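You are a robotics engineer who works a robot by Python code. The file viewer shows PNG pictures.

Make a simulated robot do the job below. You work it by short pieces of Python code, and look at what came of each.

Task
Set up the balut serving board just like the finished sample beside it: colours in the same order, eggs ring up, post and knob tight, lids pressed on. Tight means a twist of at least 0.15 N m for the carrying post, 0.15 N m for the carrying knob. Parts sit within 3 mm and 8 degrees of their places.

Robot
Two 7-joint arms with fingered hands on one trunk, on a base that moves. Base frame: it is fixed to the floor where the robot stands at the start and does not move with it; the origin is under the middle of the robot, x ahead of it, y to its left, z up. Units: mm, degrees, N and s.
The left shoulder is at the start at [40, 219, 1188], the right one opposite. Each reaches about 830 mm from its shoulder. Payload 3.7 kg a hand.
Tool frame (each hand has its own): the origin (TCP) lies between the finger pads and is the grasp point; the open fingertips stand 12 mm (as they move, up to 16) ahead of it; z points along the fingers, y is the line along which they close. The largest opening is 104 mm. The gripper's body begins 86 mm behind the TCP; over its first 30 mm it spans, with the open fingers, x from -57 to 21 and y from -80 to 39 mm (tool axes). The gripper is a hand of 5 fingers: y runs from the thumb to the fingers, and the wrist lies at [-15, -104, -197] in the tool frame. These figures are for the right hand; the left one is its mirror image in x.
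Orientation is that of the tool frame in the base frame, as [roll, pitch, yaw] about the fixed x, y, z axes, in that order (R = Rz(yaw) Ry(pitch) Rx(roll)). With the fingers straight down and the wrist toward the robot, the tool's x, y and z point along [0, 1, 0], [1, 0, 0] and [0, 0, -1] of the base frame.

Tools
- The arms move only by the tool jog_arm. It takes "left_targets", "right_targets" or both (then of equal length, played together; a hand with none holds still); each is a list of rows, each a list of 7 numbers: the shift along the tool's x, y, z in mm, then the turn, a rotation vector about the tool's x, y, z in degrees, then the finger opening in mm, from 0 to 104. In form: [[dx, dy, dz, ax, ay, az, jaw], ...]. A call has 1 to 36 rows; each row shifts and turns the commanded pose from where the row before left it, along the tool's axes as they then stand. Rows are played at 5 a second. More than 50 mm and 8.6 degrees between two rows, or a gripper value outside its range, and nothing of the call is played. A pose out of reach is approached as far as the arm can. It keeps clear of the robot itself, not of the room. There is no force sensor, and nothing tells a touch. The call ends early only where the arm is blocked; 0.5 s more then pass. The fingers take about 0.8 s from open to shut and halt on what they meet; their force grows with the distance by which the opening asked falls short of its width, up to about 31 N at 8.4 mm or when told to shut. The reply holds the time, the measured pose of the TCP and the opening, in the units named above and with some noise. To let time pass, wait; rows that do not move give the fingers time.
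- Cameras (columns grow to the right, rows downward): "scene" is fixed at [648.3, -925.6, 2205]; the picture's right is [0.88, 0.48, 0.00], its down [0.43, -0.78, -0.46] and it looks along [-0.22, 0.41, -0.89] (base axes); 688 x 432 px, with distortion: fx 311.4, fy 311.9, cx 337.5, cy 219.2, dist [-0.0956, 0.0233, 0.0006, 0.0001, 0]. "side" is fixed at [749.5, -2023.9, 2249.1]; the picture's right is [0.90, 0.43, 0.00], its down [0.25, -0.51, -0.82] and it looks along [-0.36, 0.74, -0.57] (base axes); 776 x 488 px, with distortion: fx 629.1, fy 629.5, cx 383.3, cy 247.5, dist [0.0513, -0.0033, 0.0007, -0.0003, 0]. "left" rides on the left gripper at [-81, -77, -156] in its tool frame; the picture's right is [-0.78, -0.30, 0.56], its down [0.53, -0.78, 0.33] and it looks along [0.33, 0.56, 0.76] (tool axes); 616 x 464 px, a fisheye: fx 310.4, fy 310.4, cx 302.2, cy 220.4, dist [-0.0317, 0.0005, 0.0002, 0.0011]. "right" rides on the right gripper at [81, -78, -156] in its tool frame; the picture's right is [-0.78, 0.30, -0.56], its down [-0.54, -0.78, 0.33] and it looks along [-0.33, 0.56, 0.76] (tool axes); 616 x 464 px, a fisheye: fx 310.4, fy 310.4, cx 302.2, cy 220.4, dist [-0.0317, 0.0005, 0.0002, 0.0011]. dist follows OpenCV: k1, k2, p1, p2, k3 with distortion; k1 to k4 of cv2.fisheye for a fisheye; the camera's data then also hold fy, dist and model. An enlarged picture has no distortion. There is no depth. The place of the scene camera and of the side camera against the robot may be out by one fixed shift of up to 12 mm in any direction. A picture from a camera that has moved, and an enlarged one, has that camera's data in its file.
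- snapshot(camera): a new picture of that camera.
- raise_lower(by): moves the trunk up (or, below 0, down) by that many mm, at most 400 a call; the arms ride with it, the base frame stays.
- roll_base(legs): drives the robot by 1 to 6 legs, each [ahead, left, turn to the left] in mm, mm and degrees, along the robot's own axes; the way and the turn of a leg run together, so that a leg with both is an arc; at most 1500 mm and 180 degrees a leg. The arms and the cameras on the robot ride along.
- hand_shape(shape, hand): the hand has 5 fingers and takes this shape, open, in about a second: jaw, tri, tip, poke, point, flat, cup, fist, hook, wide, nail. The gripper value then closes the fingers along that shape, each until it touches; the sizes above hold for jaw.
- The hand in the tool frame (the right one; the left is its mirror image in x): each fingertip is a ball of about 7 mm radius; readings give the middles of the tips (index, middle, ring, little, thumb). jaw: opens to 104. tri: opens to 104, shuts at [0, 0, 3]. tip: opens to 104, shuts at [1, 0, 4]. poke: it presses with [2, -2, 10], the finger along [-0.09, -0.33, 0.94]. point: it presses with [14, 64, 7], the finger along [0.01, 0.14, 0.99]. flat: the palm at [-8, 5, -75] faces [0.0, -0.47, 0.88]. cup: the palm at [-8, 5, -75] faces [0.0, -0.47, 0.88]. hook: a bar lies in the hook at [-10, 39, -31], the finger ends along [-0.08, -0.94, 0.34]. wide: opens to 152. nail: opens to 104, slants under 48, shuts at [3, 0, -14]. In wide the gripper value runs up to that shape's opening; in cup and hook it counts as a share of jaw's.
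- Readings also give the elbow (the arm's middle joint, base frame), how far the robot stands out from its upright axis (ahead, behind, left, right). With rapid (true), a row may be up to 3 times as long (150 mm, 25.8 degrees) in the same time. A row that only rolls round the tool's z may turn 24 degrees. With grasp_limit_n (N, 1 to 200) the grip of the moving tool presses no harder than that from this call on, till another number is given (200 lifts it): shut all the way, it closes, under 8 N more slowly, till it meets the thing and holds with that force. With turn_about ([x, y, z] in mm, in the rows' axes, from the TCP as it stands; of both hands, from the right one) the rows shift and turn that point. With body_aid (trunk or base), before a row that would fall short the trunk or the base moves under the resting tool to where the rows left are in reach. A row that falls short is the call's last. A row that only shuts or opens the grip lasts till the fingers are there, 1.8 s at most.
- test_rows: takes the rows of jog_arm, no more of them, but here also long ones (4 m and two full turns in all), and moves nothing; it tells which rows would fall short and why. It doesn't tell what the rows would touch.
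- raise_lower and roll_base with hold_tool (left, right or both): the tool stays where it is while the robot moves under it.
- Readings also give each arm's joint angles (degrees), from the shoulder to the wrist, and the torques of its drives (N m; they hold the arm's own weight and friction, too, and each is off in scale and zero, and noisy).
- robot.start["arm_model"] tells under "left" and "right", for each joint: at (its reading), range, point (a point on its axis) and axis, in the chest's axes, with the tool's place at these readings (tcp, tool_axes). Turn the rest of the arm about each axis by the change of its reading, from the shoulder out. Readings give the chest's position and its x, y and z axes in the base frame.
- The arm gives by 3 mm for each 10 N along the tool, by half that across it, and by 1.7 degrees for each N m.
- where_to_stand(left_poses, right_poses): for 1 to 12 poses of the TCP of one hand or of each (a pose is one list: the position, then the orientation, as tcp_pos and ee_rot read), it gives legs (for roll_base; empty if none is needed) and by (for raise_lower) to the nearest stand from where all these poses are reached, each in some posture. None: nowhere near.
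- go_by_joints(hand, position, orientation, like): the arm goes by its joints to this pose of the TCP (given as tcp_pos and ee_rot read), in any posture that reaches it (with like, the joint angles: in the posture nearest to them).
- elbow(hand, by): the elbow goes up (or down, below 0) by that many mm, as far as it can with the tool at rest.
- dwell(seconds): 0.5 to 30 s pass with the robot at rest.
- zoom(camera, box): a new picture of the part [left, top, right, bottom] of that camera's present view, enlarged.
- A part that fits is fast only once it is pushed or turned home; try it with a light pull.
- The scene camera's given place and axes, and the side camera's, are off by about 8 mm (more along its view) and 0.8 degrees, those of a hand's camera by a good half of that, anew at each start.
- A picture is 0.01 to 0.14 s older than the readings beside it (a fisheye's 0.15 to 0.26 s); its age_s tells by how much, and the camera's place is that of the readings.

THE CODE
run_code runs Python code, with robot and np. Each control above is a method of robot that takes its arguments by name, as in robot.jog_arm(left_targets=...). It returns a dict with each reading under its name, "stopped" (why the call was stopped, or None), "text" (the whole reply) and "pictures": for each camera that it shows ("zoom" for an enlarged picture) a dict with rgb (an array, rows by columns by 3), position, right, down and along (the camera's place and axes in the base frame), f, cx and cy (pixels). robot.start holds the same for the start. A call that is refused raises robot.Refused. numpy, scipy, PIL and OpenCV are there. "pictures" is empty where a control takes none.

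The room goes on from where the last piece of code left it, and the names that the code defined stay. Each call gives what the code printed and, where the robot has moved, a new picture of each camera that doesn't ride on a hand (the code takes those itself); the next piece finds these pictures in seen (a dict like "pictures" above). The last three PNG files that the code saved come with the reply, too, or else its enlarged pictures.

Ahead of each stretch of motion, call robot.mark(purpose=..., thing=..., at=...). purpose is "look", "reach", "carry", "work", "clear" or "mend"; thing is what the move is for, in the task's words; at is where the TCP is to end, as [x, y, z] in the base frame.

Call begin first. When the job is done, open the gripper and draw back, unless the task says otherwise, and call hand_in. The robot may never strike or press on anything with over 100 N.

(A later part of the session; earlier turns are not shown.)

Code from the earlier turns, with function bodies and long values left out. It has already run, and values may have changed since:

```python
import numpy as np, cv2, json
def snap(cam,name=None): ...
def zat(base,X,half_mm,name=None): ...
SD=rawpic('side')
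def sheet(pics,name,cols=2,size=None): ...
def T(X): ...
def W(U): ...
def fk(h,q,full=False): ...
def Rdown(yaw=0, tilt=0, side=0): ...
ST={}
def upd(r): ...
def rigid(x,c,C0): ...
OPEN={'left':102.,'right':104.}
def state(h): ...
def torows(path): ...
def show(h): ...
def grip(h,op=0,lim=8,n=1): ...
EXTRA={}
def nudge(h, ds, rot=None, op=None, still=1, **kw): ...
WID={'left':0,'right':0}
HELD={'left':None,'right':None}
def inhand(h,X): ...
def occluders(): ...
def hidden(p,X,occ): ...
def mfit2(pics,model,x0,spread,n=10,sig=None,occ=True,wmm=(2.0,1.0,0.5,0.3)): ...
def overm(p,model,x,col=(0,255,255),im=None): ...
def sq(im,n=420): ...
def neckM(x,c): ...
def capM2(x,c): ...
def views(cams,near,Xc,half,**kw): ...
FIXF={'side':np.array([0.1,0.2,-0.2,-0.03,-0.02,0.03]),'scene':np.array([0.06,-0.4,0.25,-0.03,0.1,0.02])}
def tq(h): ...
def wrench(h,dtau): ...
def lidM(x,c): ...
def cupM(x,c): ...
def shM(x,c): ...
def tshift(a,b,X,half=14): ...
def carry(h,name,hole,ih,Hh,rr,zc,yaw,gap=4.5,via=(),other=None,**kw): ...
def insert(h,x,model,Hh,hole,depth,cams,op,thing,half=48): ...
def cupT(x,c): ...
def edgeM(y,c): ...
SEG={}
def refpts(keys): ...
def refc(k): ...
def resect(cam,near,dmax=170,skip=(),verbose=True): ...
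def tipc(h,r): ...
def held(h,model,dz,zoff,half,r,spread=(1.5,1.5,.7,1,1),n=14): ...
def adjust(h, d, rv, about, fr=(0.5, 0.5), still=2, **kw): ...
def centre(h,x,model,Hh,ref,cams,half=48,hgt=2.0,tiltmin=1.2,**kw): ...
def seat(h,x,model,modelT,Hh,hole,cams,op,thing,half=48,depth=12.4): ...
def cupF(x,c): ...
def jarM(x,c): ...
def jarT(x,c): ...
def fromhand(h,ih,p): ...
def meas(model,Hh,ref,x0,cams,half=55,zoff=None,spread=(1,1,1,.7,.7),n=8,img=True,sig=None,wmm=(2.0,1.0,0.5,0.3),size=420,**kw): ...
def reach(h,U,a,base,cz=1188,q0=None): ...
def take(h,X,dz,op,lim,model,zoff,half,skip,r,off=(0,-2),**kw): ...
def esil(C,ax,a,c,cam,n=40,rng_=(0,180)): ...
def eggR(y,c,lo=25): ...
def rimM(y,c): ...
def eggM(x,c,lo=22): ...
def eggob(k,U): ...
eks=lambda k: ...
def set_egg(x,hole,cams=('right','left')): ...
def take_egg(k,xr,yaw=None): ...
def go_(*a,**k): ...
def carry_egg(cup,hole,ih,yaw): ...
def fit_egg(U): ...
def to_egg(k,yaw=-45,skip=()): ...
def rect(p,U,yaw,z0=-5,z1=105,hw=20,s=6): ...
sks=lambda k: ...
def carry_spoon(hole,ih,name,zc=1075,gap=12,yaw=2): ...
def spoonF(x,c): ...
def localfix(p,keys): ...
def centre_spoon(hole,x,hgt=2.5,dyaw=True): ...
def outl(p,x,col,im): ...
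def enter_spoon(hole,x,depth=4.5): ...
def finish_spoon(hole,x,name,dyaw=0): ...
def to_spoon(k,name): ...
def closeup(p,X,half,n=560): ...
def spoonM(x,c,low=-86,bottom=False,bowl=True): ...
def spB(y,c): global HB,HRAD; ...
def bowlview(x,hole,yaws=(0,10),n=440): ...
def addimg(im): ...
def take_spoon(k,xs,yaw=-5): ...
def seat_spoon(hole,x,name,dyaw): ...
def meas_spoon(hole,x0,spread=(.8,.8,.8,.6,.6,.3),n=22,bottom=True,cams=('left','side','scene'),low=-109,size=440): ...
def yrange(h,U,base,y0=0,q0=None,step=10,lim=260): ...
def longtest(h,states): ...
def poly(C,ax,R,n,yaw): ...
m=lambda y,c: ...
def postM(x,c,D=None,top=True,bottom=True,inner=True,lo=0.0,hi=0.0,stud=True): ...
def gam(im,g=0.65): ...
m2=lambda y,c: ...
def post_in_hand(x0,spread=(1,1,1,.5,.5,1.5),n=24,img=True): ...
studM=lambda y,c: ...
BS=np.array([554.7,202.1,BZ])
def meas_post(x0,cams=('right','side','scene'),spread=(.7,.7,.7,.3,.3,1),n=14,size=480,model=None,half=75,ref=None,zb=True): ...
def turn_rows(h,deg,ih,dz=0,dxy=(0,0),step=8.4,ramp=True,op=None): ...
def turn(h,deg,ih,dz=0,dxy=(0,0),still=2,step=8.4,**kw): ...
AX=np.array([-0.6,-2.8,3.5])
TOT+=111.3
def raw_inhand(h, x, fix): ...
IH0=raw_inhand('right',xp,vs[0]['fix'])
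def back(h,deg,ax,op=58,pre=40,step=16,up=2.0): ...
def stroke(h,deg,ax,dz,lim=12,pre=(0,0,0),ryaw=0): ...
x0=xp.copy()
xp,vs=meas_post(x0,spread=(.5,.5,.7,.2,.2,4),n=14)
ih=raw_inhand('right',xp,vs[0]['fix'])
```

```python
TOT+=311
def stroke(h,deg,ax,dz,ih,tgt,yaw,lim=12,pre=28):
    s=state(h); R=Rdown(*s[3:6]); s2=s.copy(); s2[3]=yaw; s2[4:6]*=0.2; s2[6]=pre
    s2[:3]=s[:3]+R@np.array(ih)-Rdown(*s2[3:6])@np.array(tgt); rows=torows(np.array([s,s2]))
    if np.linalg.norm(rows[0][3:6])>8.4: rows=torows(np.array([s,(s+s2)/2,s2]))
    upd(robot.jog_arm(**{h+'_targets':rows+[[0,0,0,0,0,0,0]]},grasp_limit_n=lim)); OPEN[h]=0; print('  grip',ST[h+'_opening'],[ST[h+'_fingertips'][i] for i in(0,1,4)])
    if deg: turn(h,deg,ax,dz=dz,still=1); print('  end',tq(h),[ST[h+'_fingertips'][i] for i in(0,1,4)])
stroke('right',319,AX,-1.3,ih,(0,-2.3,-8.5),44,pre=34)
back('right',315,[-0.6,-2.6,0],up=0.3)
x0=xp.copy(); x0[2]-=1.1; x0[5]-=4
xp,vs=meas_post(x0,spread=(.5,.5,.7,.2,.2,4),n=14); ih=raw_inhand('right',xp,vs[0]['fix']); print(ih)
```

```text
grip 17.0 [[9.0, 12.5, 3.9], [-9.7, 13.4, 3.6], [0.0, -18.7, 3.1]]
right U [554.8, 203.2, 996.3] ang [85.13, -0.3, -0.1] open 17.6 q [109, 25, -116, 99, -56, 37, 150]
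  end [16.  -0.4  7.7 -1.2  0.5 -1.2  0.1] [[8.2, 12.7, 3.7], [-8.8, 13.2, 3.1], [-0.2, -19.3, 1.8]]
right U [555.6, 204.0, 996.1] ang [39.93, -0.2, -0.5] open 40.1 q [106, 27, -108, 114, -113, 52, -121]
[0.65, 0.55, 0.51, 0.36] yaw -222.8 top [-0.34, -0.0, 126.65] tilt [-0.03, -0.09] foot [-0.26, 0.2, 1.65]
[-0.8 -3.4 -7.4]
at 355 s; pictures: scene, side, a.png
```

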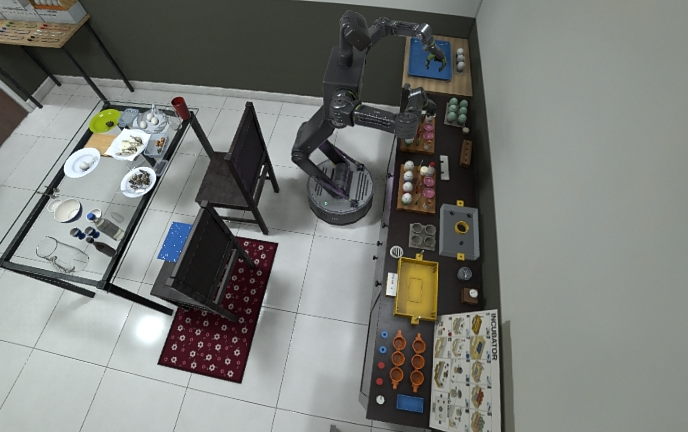

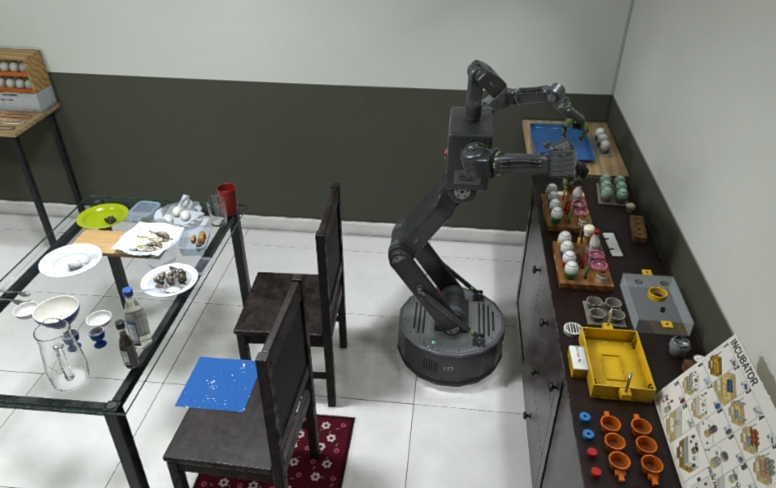

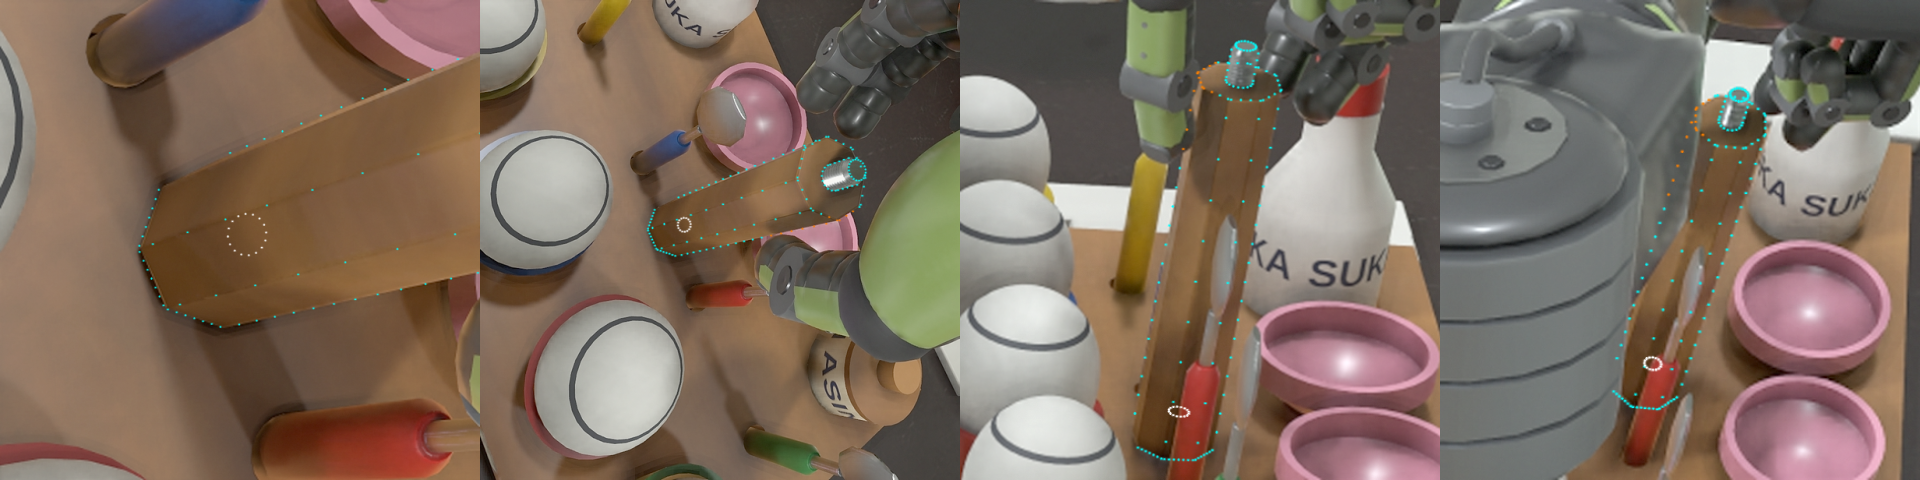

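```python
TOT+=314
stroke('right',319,AX,-1.3,ih,(0,-2.4,-8.3),44.5,pre=34)
x0=xp.copy(); x0[2]-=1.1; x0[5]-=315
xp,vs=meas_post(x0,spread=(.5,.5,.7,.2,.2,4),n=14); print(raw_inhand('right',xp,vs[0]['fix']), (xp[5]-state('right')[3]+22.5)%45-22.5)
```

```text
grip 19.3 [[8.5, 15.3, 2.1], [-8.2, 15.0, 3.7], [-0.3, -18.7, 2.7]]
right U [554.8, 201.6, 995.4] ang [85.93, -0.2, 0.5] open 17.0 q [109, 26, -115, 98, -55, 38, 149]
  end [14.8  0.1  6.2  0.7  0.7 -0.2  0.2] [[8.2, 13.2, 3.8], [-9.6, 13.4, 3.9], [-0.1, -18.2, 2.7]]
  right fix [0.49, -1.32, -2.37, -0.01, 0.12, -0.41] [0.11, 0.14, 0.23] ['dish1', 'f2', 'f3', 'k1', 'l0', 'l1', 'l2', 'r1', 'r2']
[0.74, 0.51, 0.24, 0.44] yaw -537.9 top [-0.68, 0.58, 125.78] tilt [-0.14, 0.2] foot [-0.36, 0.15, 0.79]
[ 0.5 -0.4 -7. ] 6.18194821479733
at 365 s; pictures: scene, side, a.png
```

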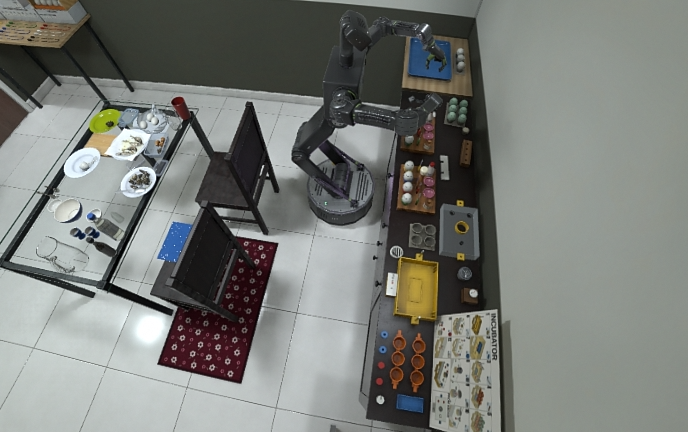

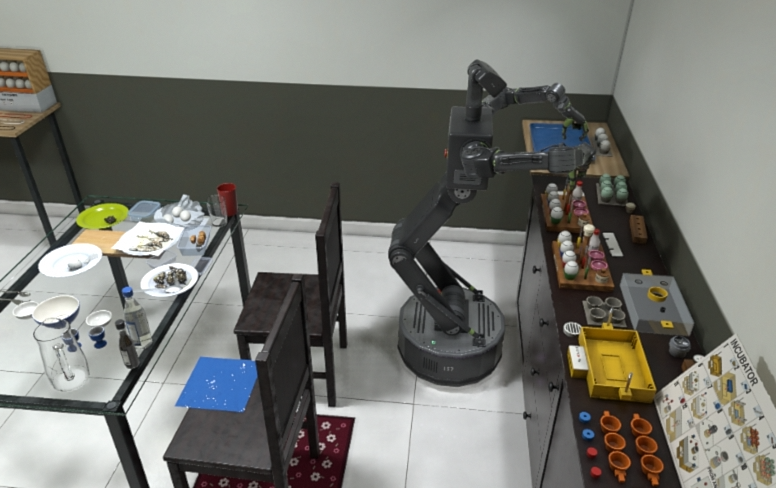

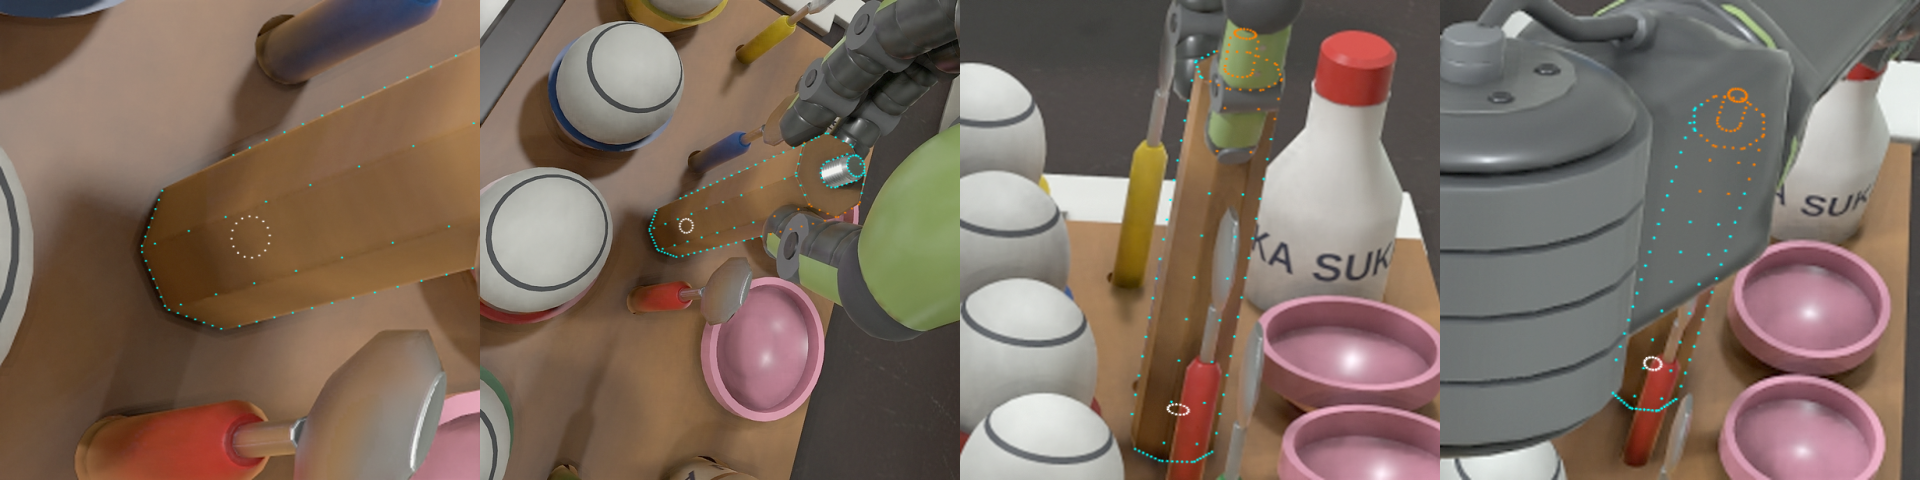

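```python
TOT+=315
def boardfit(cams=('side','scene'),img=False,x0=(0,0,0)):
    keys=[k for k in sorted(SEG)]; c=refpts(keys); C0=W(BS)
    vs_=views(cams,BS,C0,150); mdl=lambda y,cm:rigid(np.r_[y[0],y[1],0,0,0,y[2]],c,C0)
    x,sc,Q=mfit2(vs_,mdl,np.array(x0,float),[1,1,.6],n=10,sig=np.array([10,10,5.]),wmm=(4,2,1,.6)); print('board shift',np.round(T([x[0],x[1],0])[:2],2),'turn',round(x[2],2),Q)
    if img: sheet([overm(v,mdl,x) for v in vs_],'b.png')
    return x
back('right',315,[-0.3,-2.2,0],up=0.3)
xp,vs=meas_post(xp,spread=(.5,.5,.5,.2,.2,2),n=12); ih=raw_inhand('right',xp,vs[0]['fix']); print(ih); bf=boardfit()
yw=45+((xp[5]-4+22.5)%45-22.5); print(yw)
stroke('right',140,AX,-0.6,ih,(0,-2.4,-8.3),yw,lim=20,pre=34); nudge('right',[],still=1)
x0=xp.copy(); x0[2]-=0.5; x0[5]-=140
xp,vs=meas_post(x0,spread=(.5,.5,.5,.2,.2,5),n=16); print(raw_inhand('right',xp,vs[0]['fix']), (xp[5]-state('right')[3]+22.5)%45-22.5, ST['right_joint torques']); bf=boardfit(img=True)
```

```text
right U [555.8, 203.4, 995.7] ang [40.63, -0.3, 0.3] open 41.5 q [107, 27, -109, 114, -112, 49, -122]
[0.69, 0.56, 0.41, 0.37] yaw -538.4 top [-0.26, -0.07, 125.62] tilt [-0.09, -0.06] foot [-0.06, 0.06, 0.62]
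[-0.1 -3.1 -7.2]
board shift [-0.2 -0.1] turn -0.0 [0.73, 0.51]
42.644576081652644
  grip 17.7 [[8.1, 14.8, 4.5], [-9.3, 16.0, 4.3], [-0.1, -17.5, 2.7]]
right U [554.6, 198.9, 993.8] ang [-97.37, -0.1, 0.5] open 16.0 q [101, -7, -105, 72, -80, 115, -8]
  end [14.5  1.5  3.8  0.6  1.1  2.2 -0.2] [[8.6, 12.6, 2.9], [-8.7, 14.1, 4.3], [-1.1, -16.2, 2.8]]
right U [554.6, 198.9, 993.8] ang [-97.37, -0.0, 0.5] open 16.0 q [101, -7, -105, 72, -80, 115, -8]
[0.78, 0.59, 0.47, 0.42] yaw -676.2 top [-0.52, -0.29, 125.03] tilt [-0.14, -0.11] foot [-0.22, -0.06, 0.03]
[ 1.7 -2.2 -8.5] 6.164446839675293 [14.67, 1.49, 3.85, 0.58, 1.1, 2.16, -0.15]
board shift [-0.7 -2.9] turn -0.45 [0.7, 0.71]
at 378 s; pictures: scene, side, a.png, b.png
```

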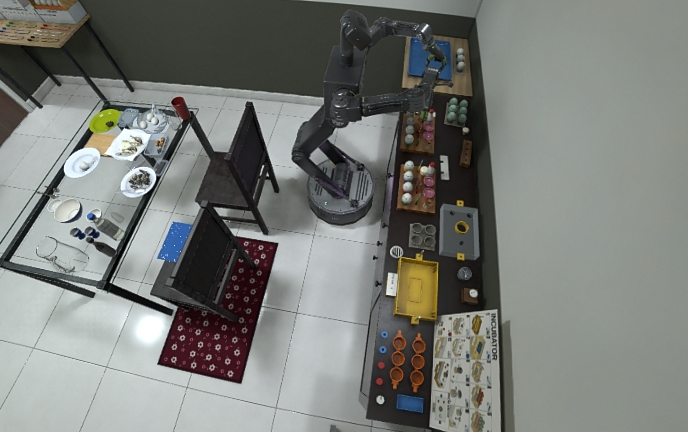

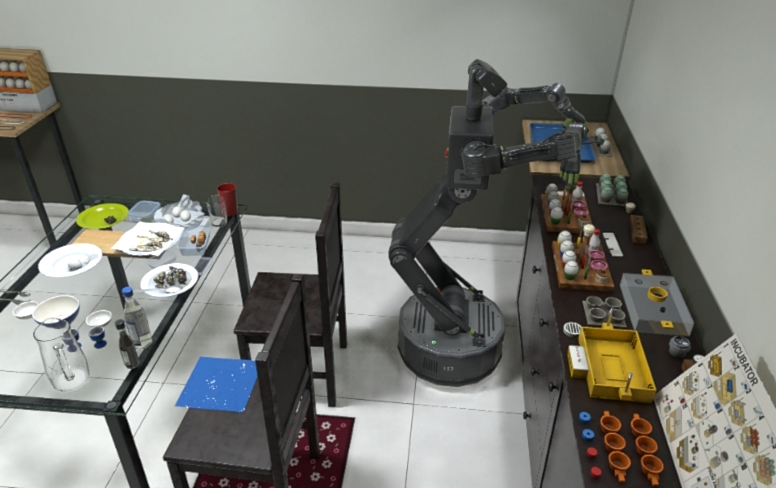

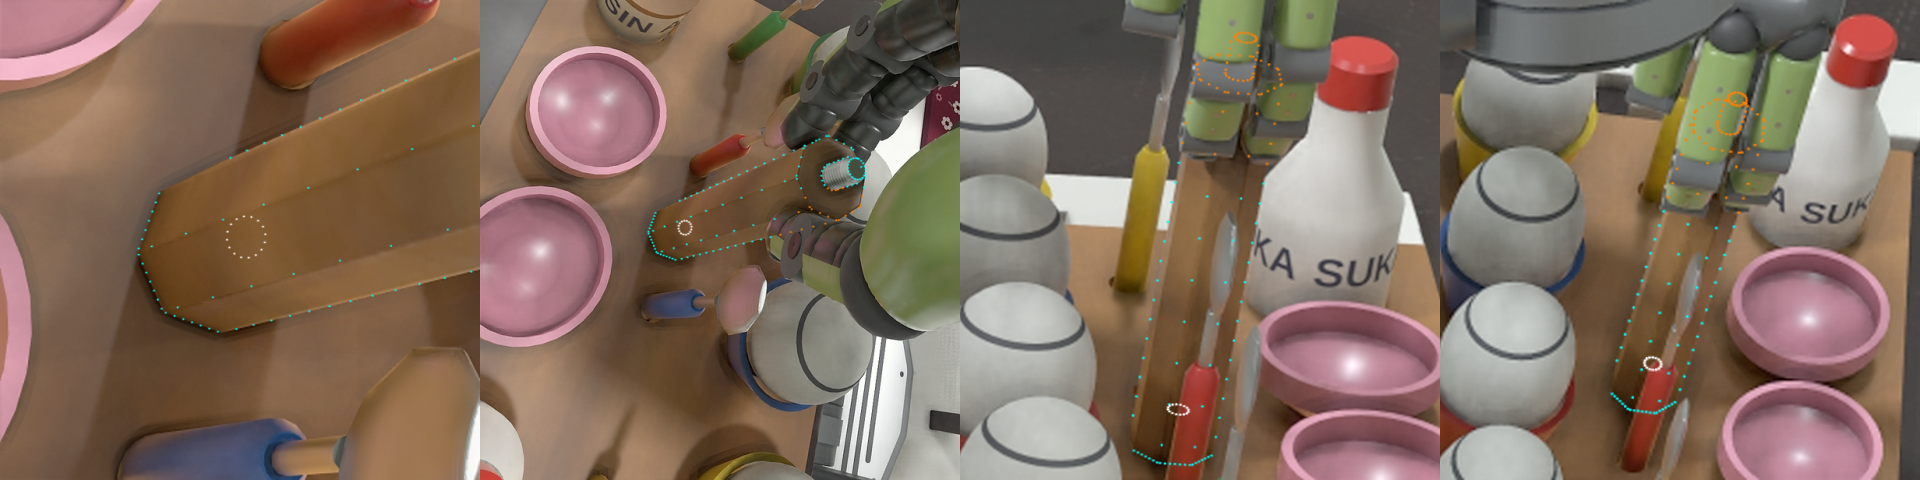

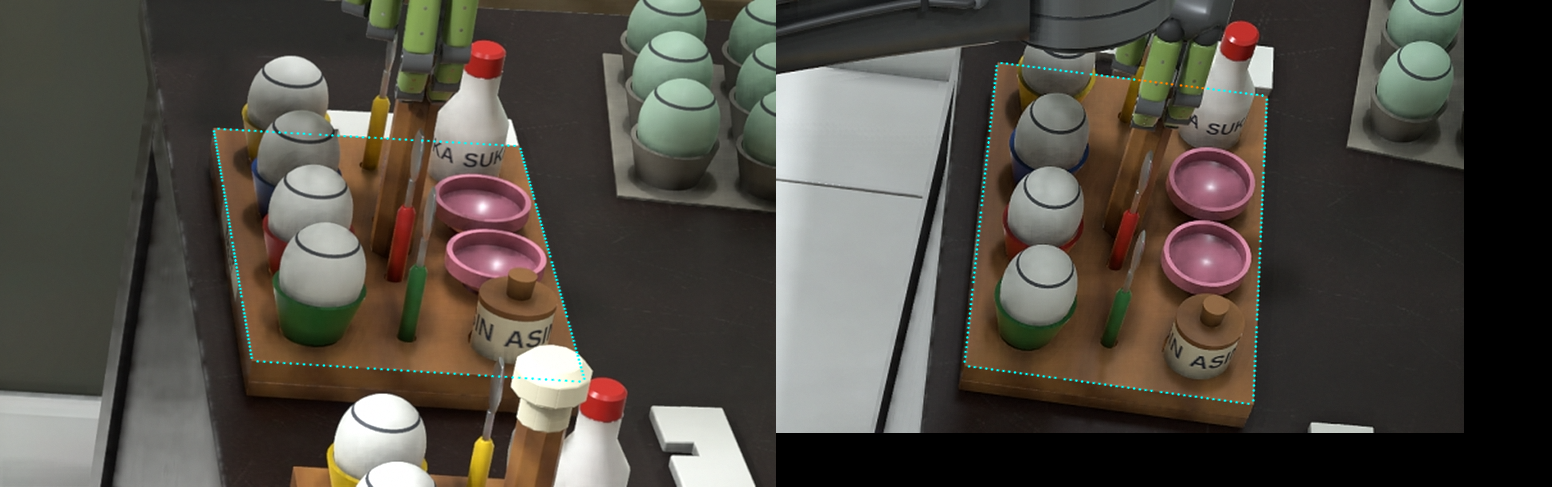

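```python
q=np.array(ST['right_joint angles']); p,R,pts,axs=fk('right',q,True)
for i in(4,5,6): print(i+1,'axis in tool',np.round(R.T@axs[i],2),'lever',np.round(R.T@np.cross(axs[i],p-pts[i]),1))
def tqavg(h,n=4):
    L=[]
    for i in range(n): upd(robot.dwell(seconds=0.5)); L.append(tq(h))
    L=np.array(L); print('  tq',np.round(L.mean(0),3).tolist(),'sd',np.round(L.std(0,ddof=1),3).tolist()); return L.mean(0)
TA=tqavg('right',4)
```

```text
5 axis in tool [ 0.1 -1.   0.2] lever [-212.9  -20.9   27.2]
6 axis in tool [-1.  -0.1  0.1] lever [ -29.5  196.8 -102. ]
7 axis in tool [0.  0.6 0.8] lever [35.3 12.  -9. ]
  tq [14.5, 1.68, 3.918, 0.68, 1.092, 2.122, -0.16] sd [0.083, 0.172, 0.039, 0.045, 0.013, 0.017, 0.008]
at 380 s; pictures: scene, side
```

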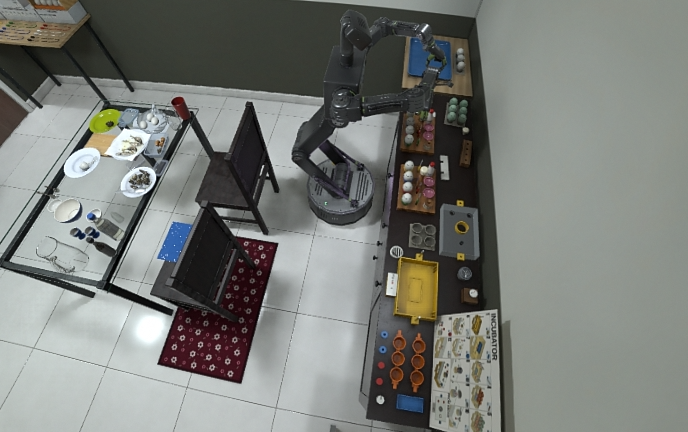

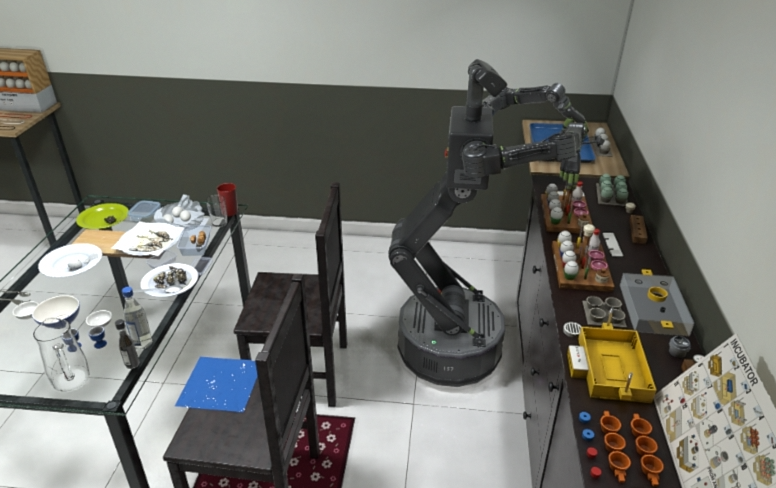

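```python
AX=np.array([0,-2.5,3.5]); LOG=[]
def tighten(h,ax,steps,thr,base,dxy0=(0,0)):
    tot=0
    for i,a in enumerate(steps):
        rows=turn_rows(h,a,ax,dz=0,dxy=dxy0 if i==0 else (0,0),ramp=False); r=upd(robot.jog_arm(**{h+'_targets':rows})); tot+=a
        t=tq(h); LOG.append((state(h),t,np.array(ST[h+'_joint angles']))); print(tot,round(state(h)[3],1),t.round(2).tolist(),ST[h+'_opening'])
        if t[6]-base>thr or r.get('stopped'): break
    return tot
a=tighten('right',AX,[24,8,8,8,8,8],0.30,-0.10,dxy0=(0,0.8))
x0=xp.copy(); x0[5]-=a-5
xp,vs=meas_post(x0,cams=('right',),spread=(.3,.3,.2,.1,.1,6),n=20); print(raw_inhand('right',xp,vs[0]['fix']), (xp[5]-state('right')[3]+22.5)%45-22.5); bf=boardfit(x0=bf)
```

```text
24 -121.6 [15.52, 0.15, 4.02, 0.67, 1.23, 1.71, -0.02] 14.5
32 -129.4 [15.1, 1.15, 3.85, -0.35, 1.06, 1.7, -0.04] 14.6
40 -137.4 [15.27, 0.71, 4.1, -0.06, 0.99, 1.62, 0.13] 14.5
48 -145.1 [15.24, 1.0, 3.99, -0.44, 0.93, 1.41, 0.1] 14.3
56 -152.9 [16.09, 2.99, 3.45, -0.1, 0.44, 1.65, 0.25] 13.7
[0.8, 0.46] yaw -751.2 top [1.07, 0.42, 124.33] tilt [-0.08, 0.04] foot [1.24, 0.33, -0.67]
[ 3.5 -3.2 -8.1] -13.335754624009496
board shift [-0.8 -3. ] turn -0.47 [0.71, 0.69]
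at 383 s; pictures: scene, side, a.png
```

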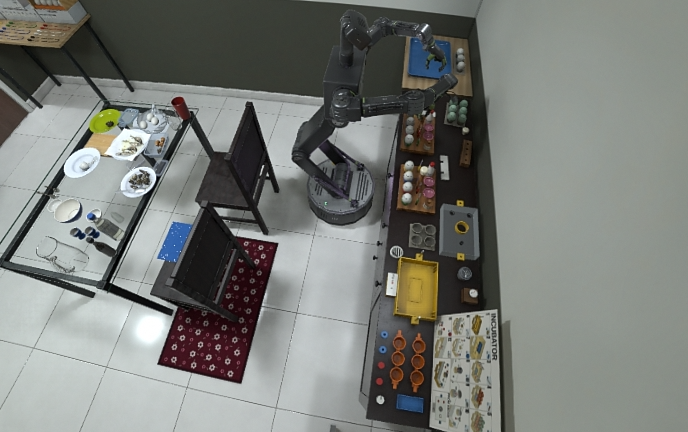

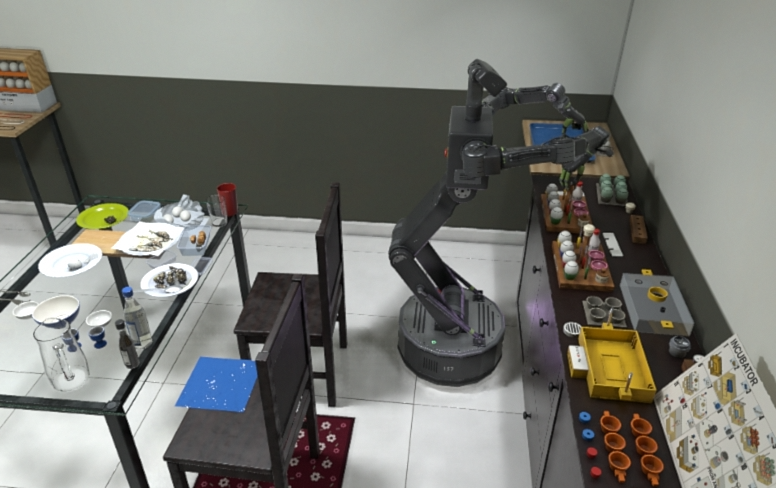

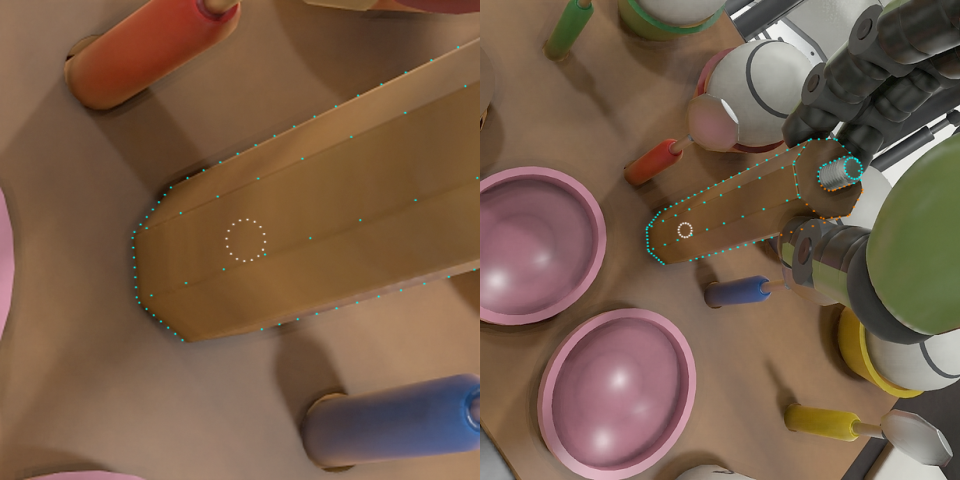

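```python
TA=tqavg('right',2); print(ST['right_fingertips'])
robot.mark(purpose='clear',thing='carrying post',at=W(BS+[0,0,200]).tolist())
grip('right',44,20,n=2); TB=tqavg('right',2)
def wrench2(h,dtau,sd=(.5,.5,.3,.25,.08,.08,.03),pr=(10,10,10,.15,.15,1.)):
    q=np.array(ST[h+'_joint angles']); p,R,pts,axs=fk(h,q,True)
    J=np.hstack([np.cross(axs,(p-pts)/1000)@R,axs@R]); Wt=np.diag(1/np.array(sd)); A=J.T@Wt@Wt@J+np.diag(1/np.array(pr)**2)
    w=np.linalg.solve(A,J.T@Wt@Wt@dtau); return np.round(w,3).tolist(),np.round(np.sqrt(np.diag(np.linalg.inv(A))),3).tolist()
print(TA-TB); print(wrench2('right',TA-TB))
xp[5]=-706.2
xp,vs=meas_post(xp,cams=('right',),spread=(.3,.3,.2,.1,.1,3),n=14)
```

```text
tq [16.35, 3.64, 2.83, -0.365, 0.075, 2.005, 0.35] sd [0.014, 0.099, 0.255, 0.205, 0.078, 0.078, 0.042]
[[9.0, 13.8, 2.9], [-7.9, 12.0, 3.8], [-24.5, -4.7, -66.1], [-36.8, -6.0, -70.3], [-2.1, -17.3, 3.1]]
right U [552.7, 199.1, 994.3] ang [-153.17, 0.8, 0.2] open 44.3 q [97, -7, -106, 51, -55, 115, 32]
  tips [8.7, 27.5, 4.3] [-9.0, 29.2, 4.5] [-0.4, -30.6, 3.0]
  tq [16.805, 0.965, 4.06, -0.66, 0.395, 0.565, -0.015] sd [0.007, 0.021, 0.127, 0.028, 0.021, 0.007, 0.007]
[-0.5  2.7 -1.2  0.3 -0.3  1.4  0.4]
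([4.887, 5.707, -0.415, 0.034, -0.021, 0.165], [0.559, 0.837, 0.778, 0.143, 0.105, 0.066])
  right fix [3.73, -0.97, 2.15, 0.12, -0.01, -0.34] [0.06, 0.21, 0.4] ['f0', 'f1', 'f2', 'k0', 'k1', 'k2', 'k3', 'r0', 'r1', 'r2']
[0.69, 0.36] yaw -702.5 top [0.81, -0.64, 123.28] tilt [0.4, 0.04] foot [-0.07, -0.73, -1.71]
at 387 s; pictures: scene, side, a.png
```

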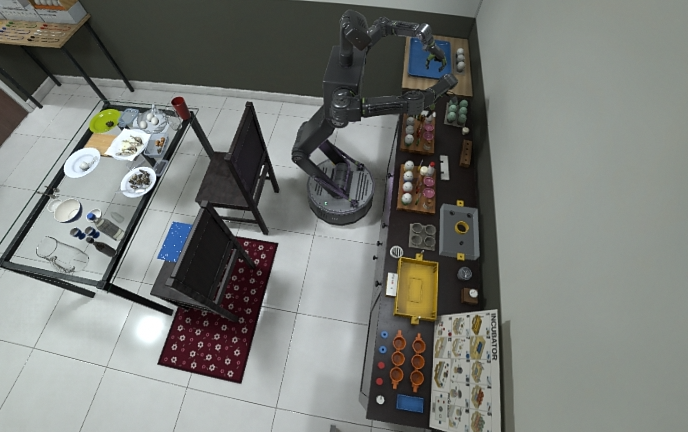

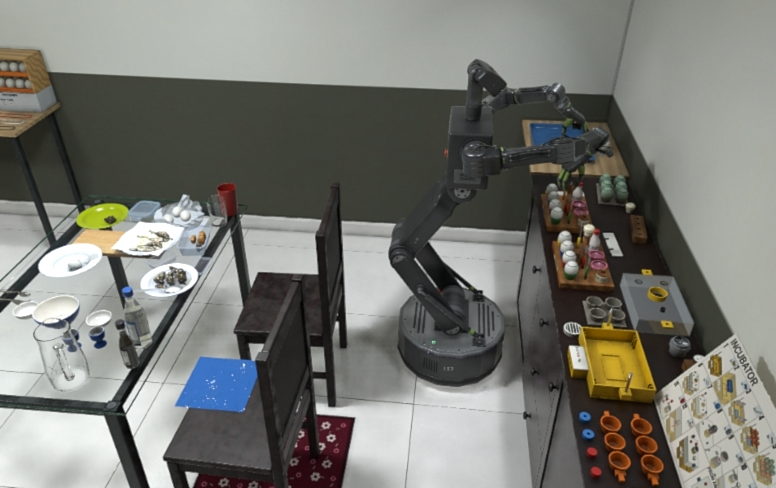

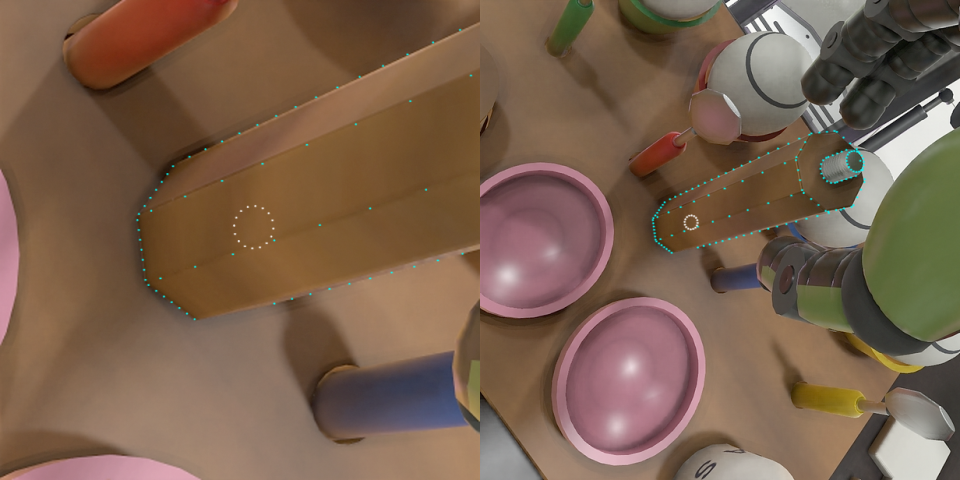

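```python
robot.mark(purpose='work',thing='carrying post',at=W(BS+[0,0,116]).tolist())
ih=raw_inhand('right',xp,vs[0]['fix']); print(ih)
ihs=np.array([ih[0]+ (-8.3-ih[2])*-0.53, ih[1]+(-8.3-ih[2])*0.52, -8.3]) if abs(ih[2]+8.3)<3 else ih; print(ihs)
stroke('right',0,AX,0,ihs,(1.0,-2.3,-8.3),state('right')[3],lim=30,pre=34)
grip('right',0,30,n=1); print(tq('right').round(2).tolist(),wrench2('right',tq('right')-TB)[0])
for a in(8,8):
    upd(robot.jog_arm(right_targets=turn_rows('right',a,AX,ramp=False)+[[0,0,0,0,0,0,0]])); print(round(state('right')[3],1),tq('right').round(2).tolist(),wrench2('right',tq('right')-TB)[0],ST['right_opening'])
xp,vs=meas_post(xp,cams=('right',),spread=(.3,.3,.2,.1,.1,4),n=14); print((xp[5]-state('right')[3]+22.5)%45-22.5); bf=boardfit(x0=bf)
```

```text
[  2.7  -5.  -10.2]
[ 1.7 -4.1 -8.3]
  grip 13.1 [[4.4, 14.2, 4.0], [-6.0, 13.4, 4.6], [0.5, -18.4, 3.5]]
right U [553.3, 198.2, 993.6] ang [-153.17, 0.0, 0.0] open 13.2 q [97, -7, -105, 52, -55, 114, 32]
  tips [4.4, 14.2, 4.0] [-6.7, 12.8, 4.3] [-0.5, -19.3, 3.5]
[16.93, 0.08, 4.41, -0.97, 0.36, 0.04, -0.05] [-1.324, -2.335, 0.301, -0.015, 0.049, 0.015]
-161.2 [16.74, 0.05, 4.6, -0.5, 0.49, 0.17, 0.02] [-1.932, -0.781, 0.137, 0.043, 0.106, 0.058] 13.7
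-169.1 [16.42, 0.83, 3.74, 0.71, 0.7, 1.53, 0.18] [1.423, 5.405, -0.503, 0.123, 0.147, -0.024] 11.8
[0.65, 0.36] yaw -702.8 top [1.07, -1.37, 123.32] tilt [-0.09, 0.4] foot [1.27, -2.24, -1.68]
6.249472456595754
board shift [-0.8 -3. ] turn -0.46 [0.7, 0.61]
at 391 s; pictures: scene, side, a.png
```

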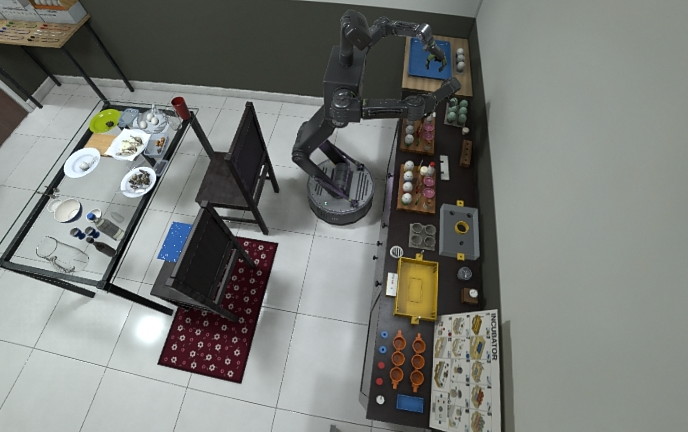

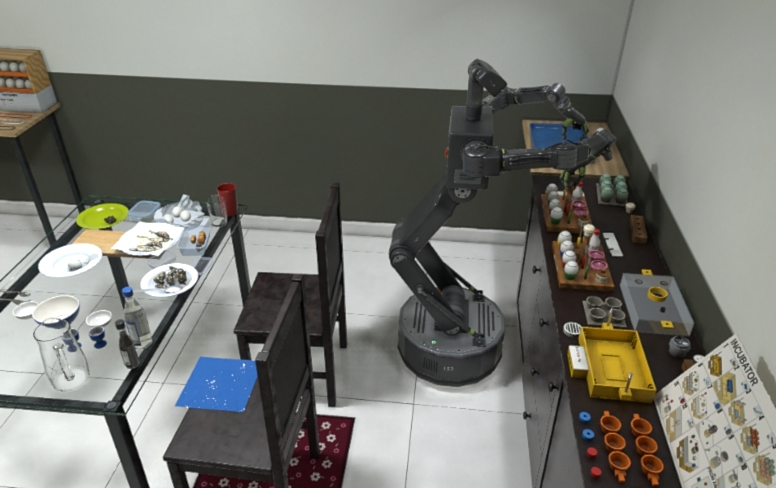

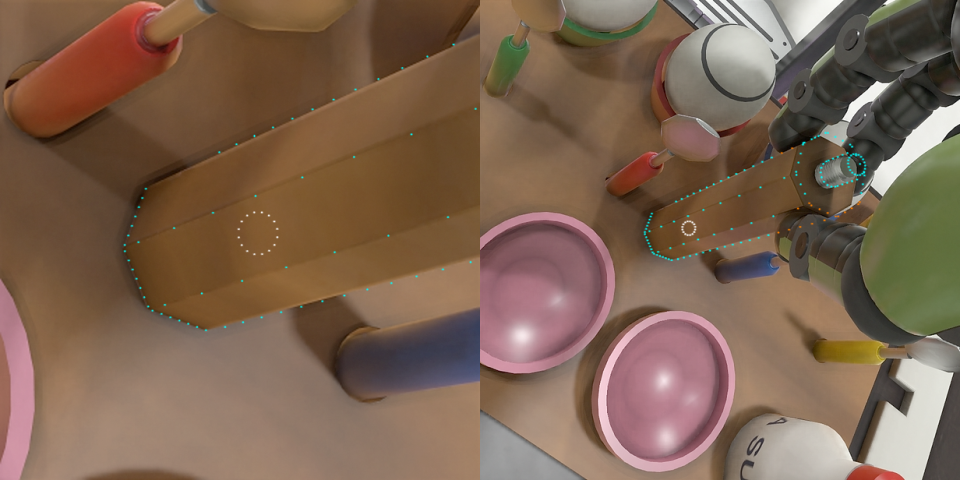

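```python
ims=[sq(zat(SD,W(BS+[0,0,118]),40),460)]
for a in(8,8):
    upd(robot.jog_arm(right_targets=turn_rows('right',a,AX,ramp=False)+[[0,0,0,0,0,0,0]])); print(round(state('right')[3],1),tq('right').round(2).tolist(),wrench2('right',tq('right')-TB)[0],ST['right_opening'],[ST['right_fingertips'][i] for i in(0,1,4)])
    if tq('right')[6]>0.5: break
ims.append(sq(zat(SD,W(BS+[0,0,118]),40),460)); ims.append(sq(gam(zat(snap('right'),W(BS+[0,-3,120]),36)),460))
xp,vs=meas_post(np.r_[W(BS+[0,0,125]),0,0,xp[5]-2],cams=('right',),spread=(.3,.3,.2,.05,.05,4),n=18); print((xp[5]-state('right')[3]+22.5)%45-22.5); bf=boardfit(x0=bf)
sheet(ims,'b.png',cols=3)
```

```text
-177.0 [16.78, 3.14, 3.31, 0.28, 0.04, 2.06, 0.35] [5.919, 3.918, -1.288, 0.173, 0.099, 0.038] 10.6 [[8.2, 15.6, 4.9], [-9.7, 7.1, 2.4], [-2.2, -16.1, 1.9]]
174.7 [16.89, 2.48, 3.79, 0.72, 0.61, 1.48, 0.35] [3.703, 4.237, -1.135, 0.184, 0.003, 0.208] 10.5 [[7.2, 15.1, 5.3], [-10.6, 7.9, 2.1], [-4.7, -16.5, 2.2]]
[0.83, 0.47] yaw -703.0 top [-0.22, 0.17, 124.88] tilt [-0.03, -0.11] foot [-0.16, 0.41, -0.12]
22.225710924832583
board shift [-0.8 -3.2] turn -0.47 [0.7, 0.59]
at 393 s; pictures: scene, side, a.png, b.png
```

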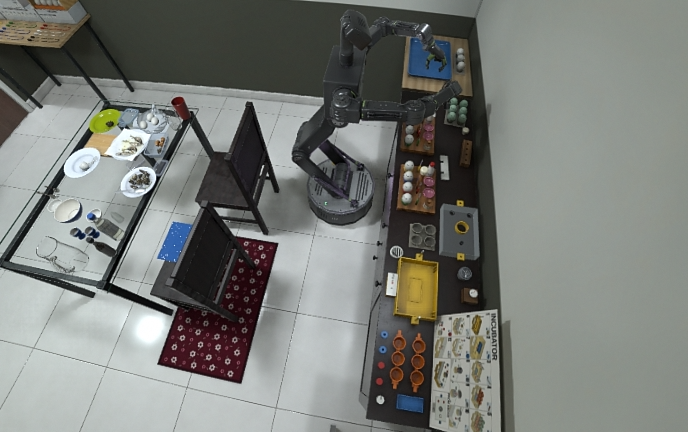

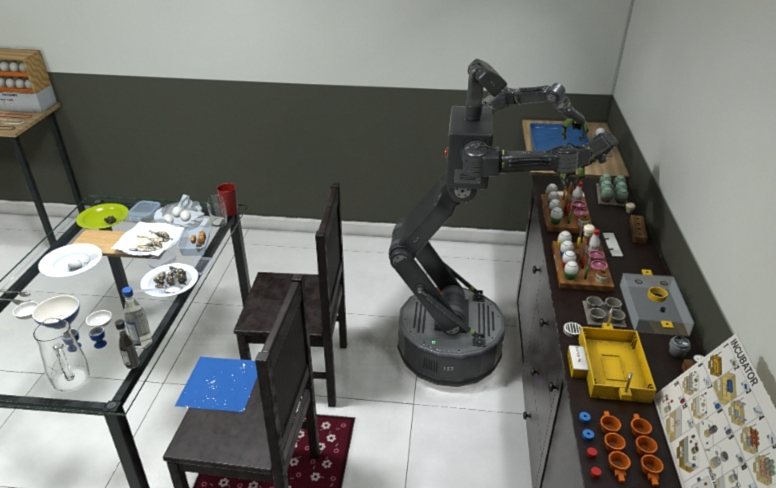

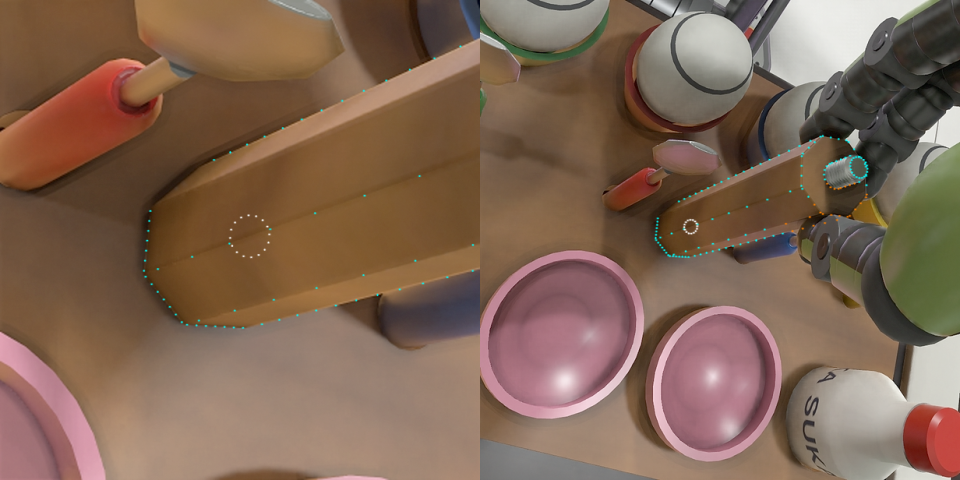

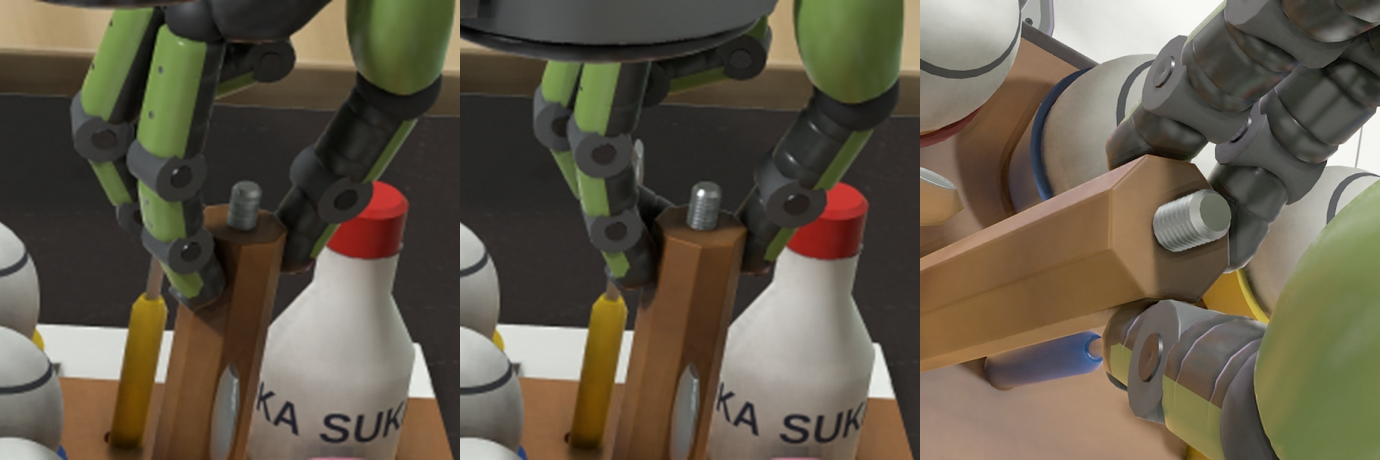

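```python
TA=tqavg('right',2)
robot.mark(purpose='clear',thing='carrying post',at=W(BS+[0,0,200]).tolist())
grip('right',46,20,n=2); TB=tqavg('right',2); WID['right']=0; HELD['right']=None
print(TA-TB); print(wrench2('right',TA-TB))
xp,vs=meas_post(np.r_[W(BS+[0,0,125]),0,0,xp[5]],cams=('right',),spread=(.3,.3,.2,.05,.05,2),n=14); print(raw_inhand('right',xp,vs[0]['fix']))
```

```text
tq [16.715, 3.545, 3.2, 0.415, 0.16, 2.08, 0.355] sd [0.021, 0.431, 0.156, 0.148, 0.127, 0.184, 0.021]
right U [553.0, 199.9, 993.9] ang [174.63, 0.0, 0.0] open 46.9 q [94, 2, -99, 56, -49, 104, 61]
  tips [9.4, 30.6, 4.5] [-9.1, 30.3, 4.3] [0.3, -31.5, 3.4]
  tq [17.02, 0.565, 4.78, 0.08, 0.67, 0.315, -0.03] sd [0.141, 0.078, 0.042, 0.127, 0.014, 0.007, 0.014]
[-0.3  3.  -1.6  0.3 -0.5  1.8  0.4]
([8.353, 2.331, -0.623, 0.038, -0.02, 0.085], [0.673, 0.706, 0.738, 0.129, 0.124, 0.072])
[0.56, 0.31] yaw -703.2 top [0.38, -0.27, 125.21] tilt [-0.01, 0.11] foot [0.41, -0.5, 0.21]
[  1.3  -4.6 -16.1]
at 396 s; pictures: scene, side, a.png
```

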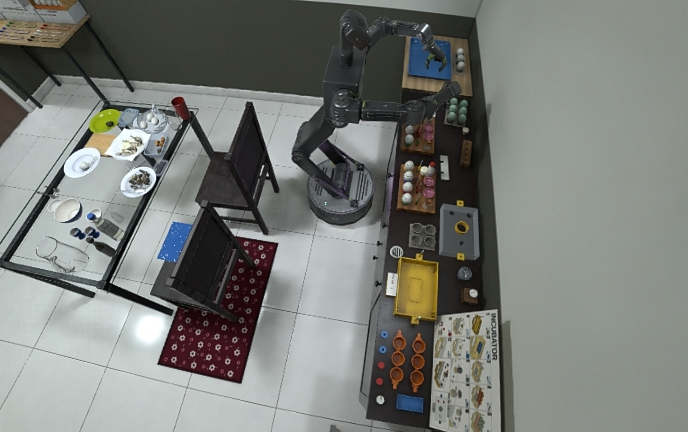

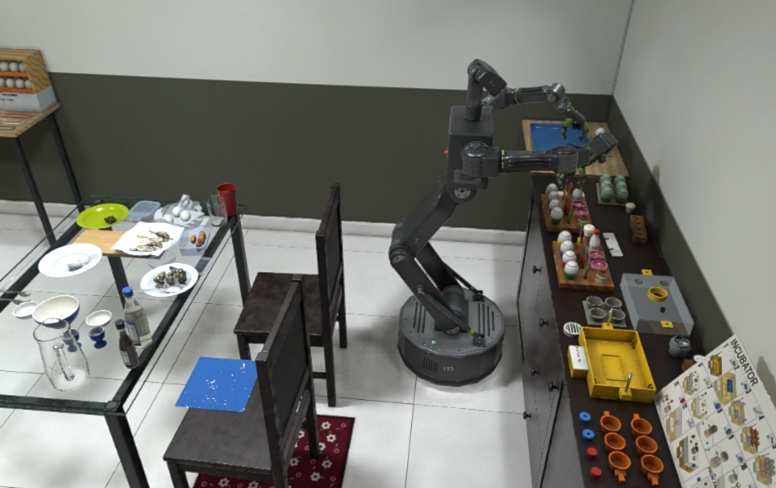

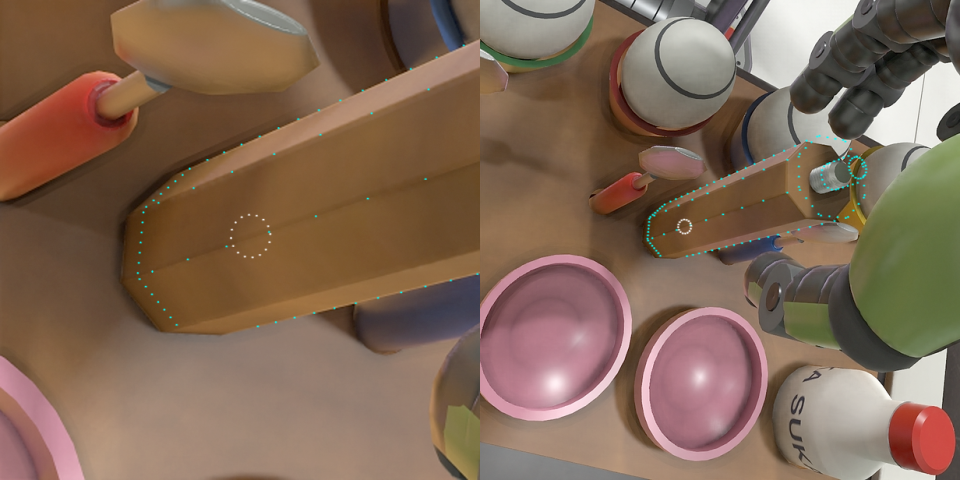

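```python
print({k:type(v) for k,v in list(SEG.items())[:2]}, list(SEG.items())[:1], list(EXTRA.items())[:2], list(EXTRA)); print(FIXF); bf=boardfit(x0=bf); print(bf)
```

```text
{'f0': <class 'tuple'>, 'k0': <class 'tuple'>} [('f0', ([np.float64(462.82225830304947), np.float64(67.62223814132491), np.float64(878.9755151162955)], [np.float64(462.82225830304947), np.float64(134.92487670057656), np.float64(878.9755151162955)]))] [('dish1', (array([499.5, 418.4, 898.9]), 27.9))] ['dish1']
{'side': array([ 0.1,  0.2, -0.2, -0. , -0. ,  0. ]), 'scene': array([ 0.1, -0.4,  0.2, -0. ,  0.1,  0. ])}
board shift [-0.9 -3.3] turn -0.47 [0.7, 0.6]
[ 0.2 -3.4 -0.5]
at 396 s; pictures: 2015_zoom.png, 2016_zoom.png
```

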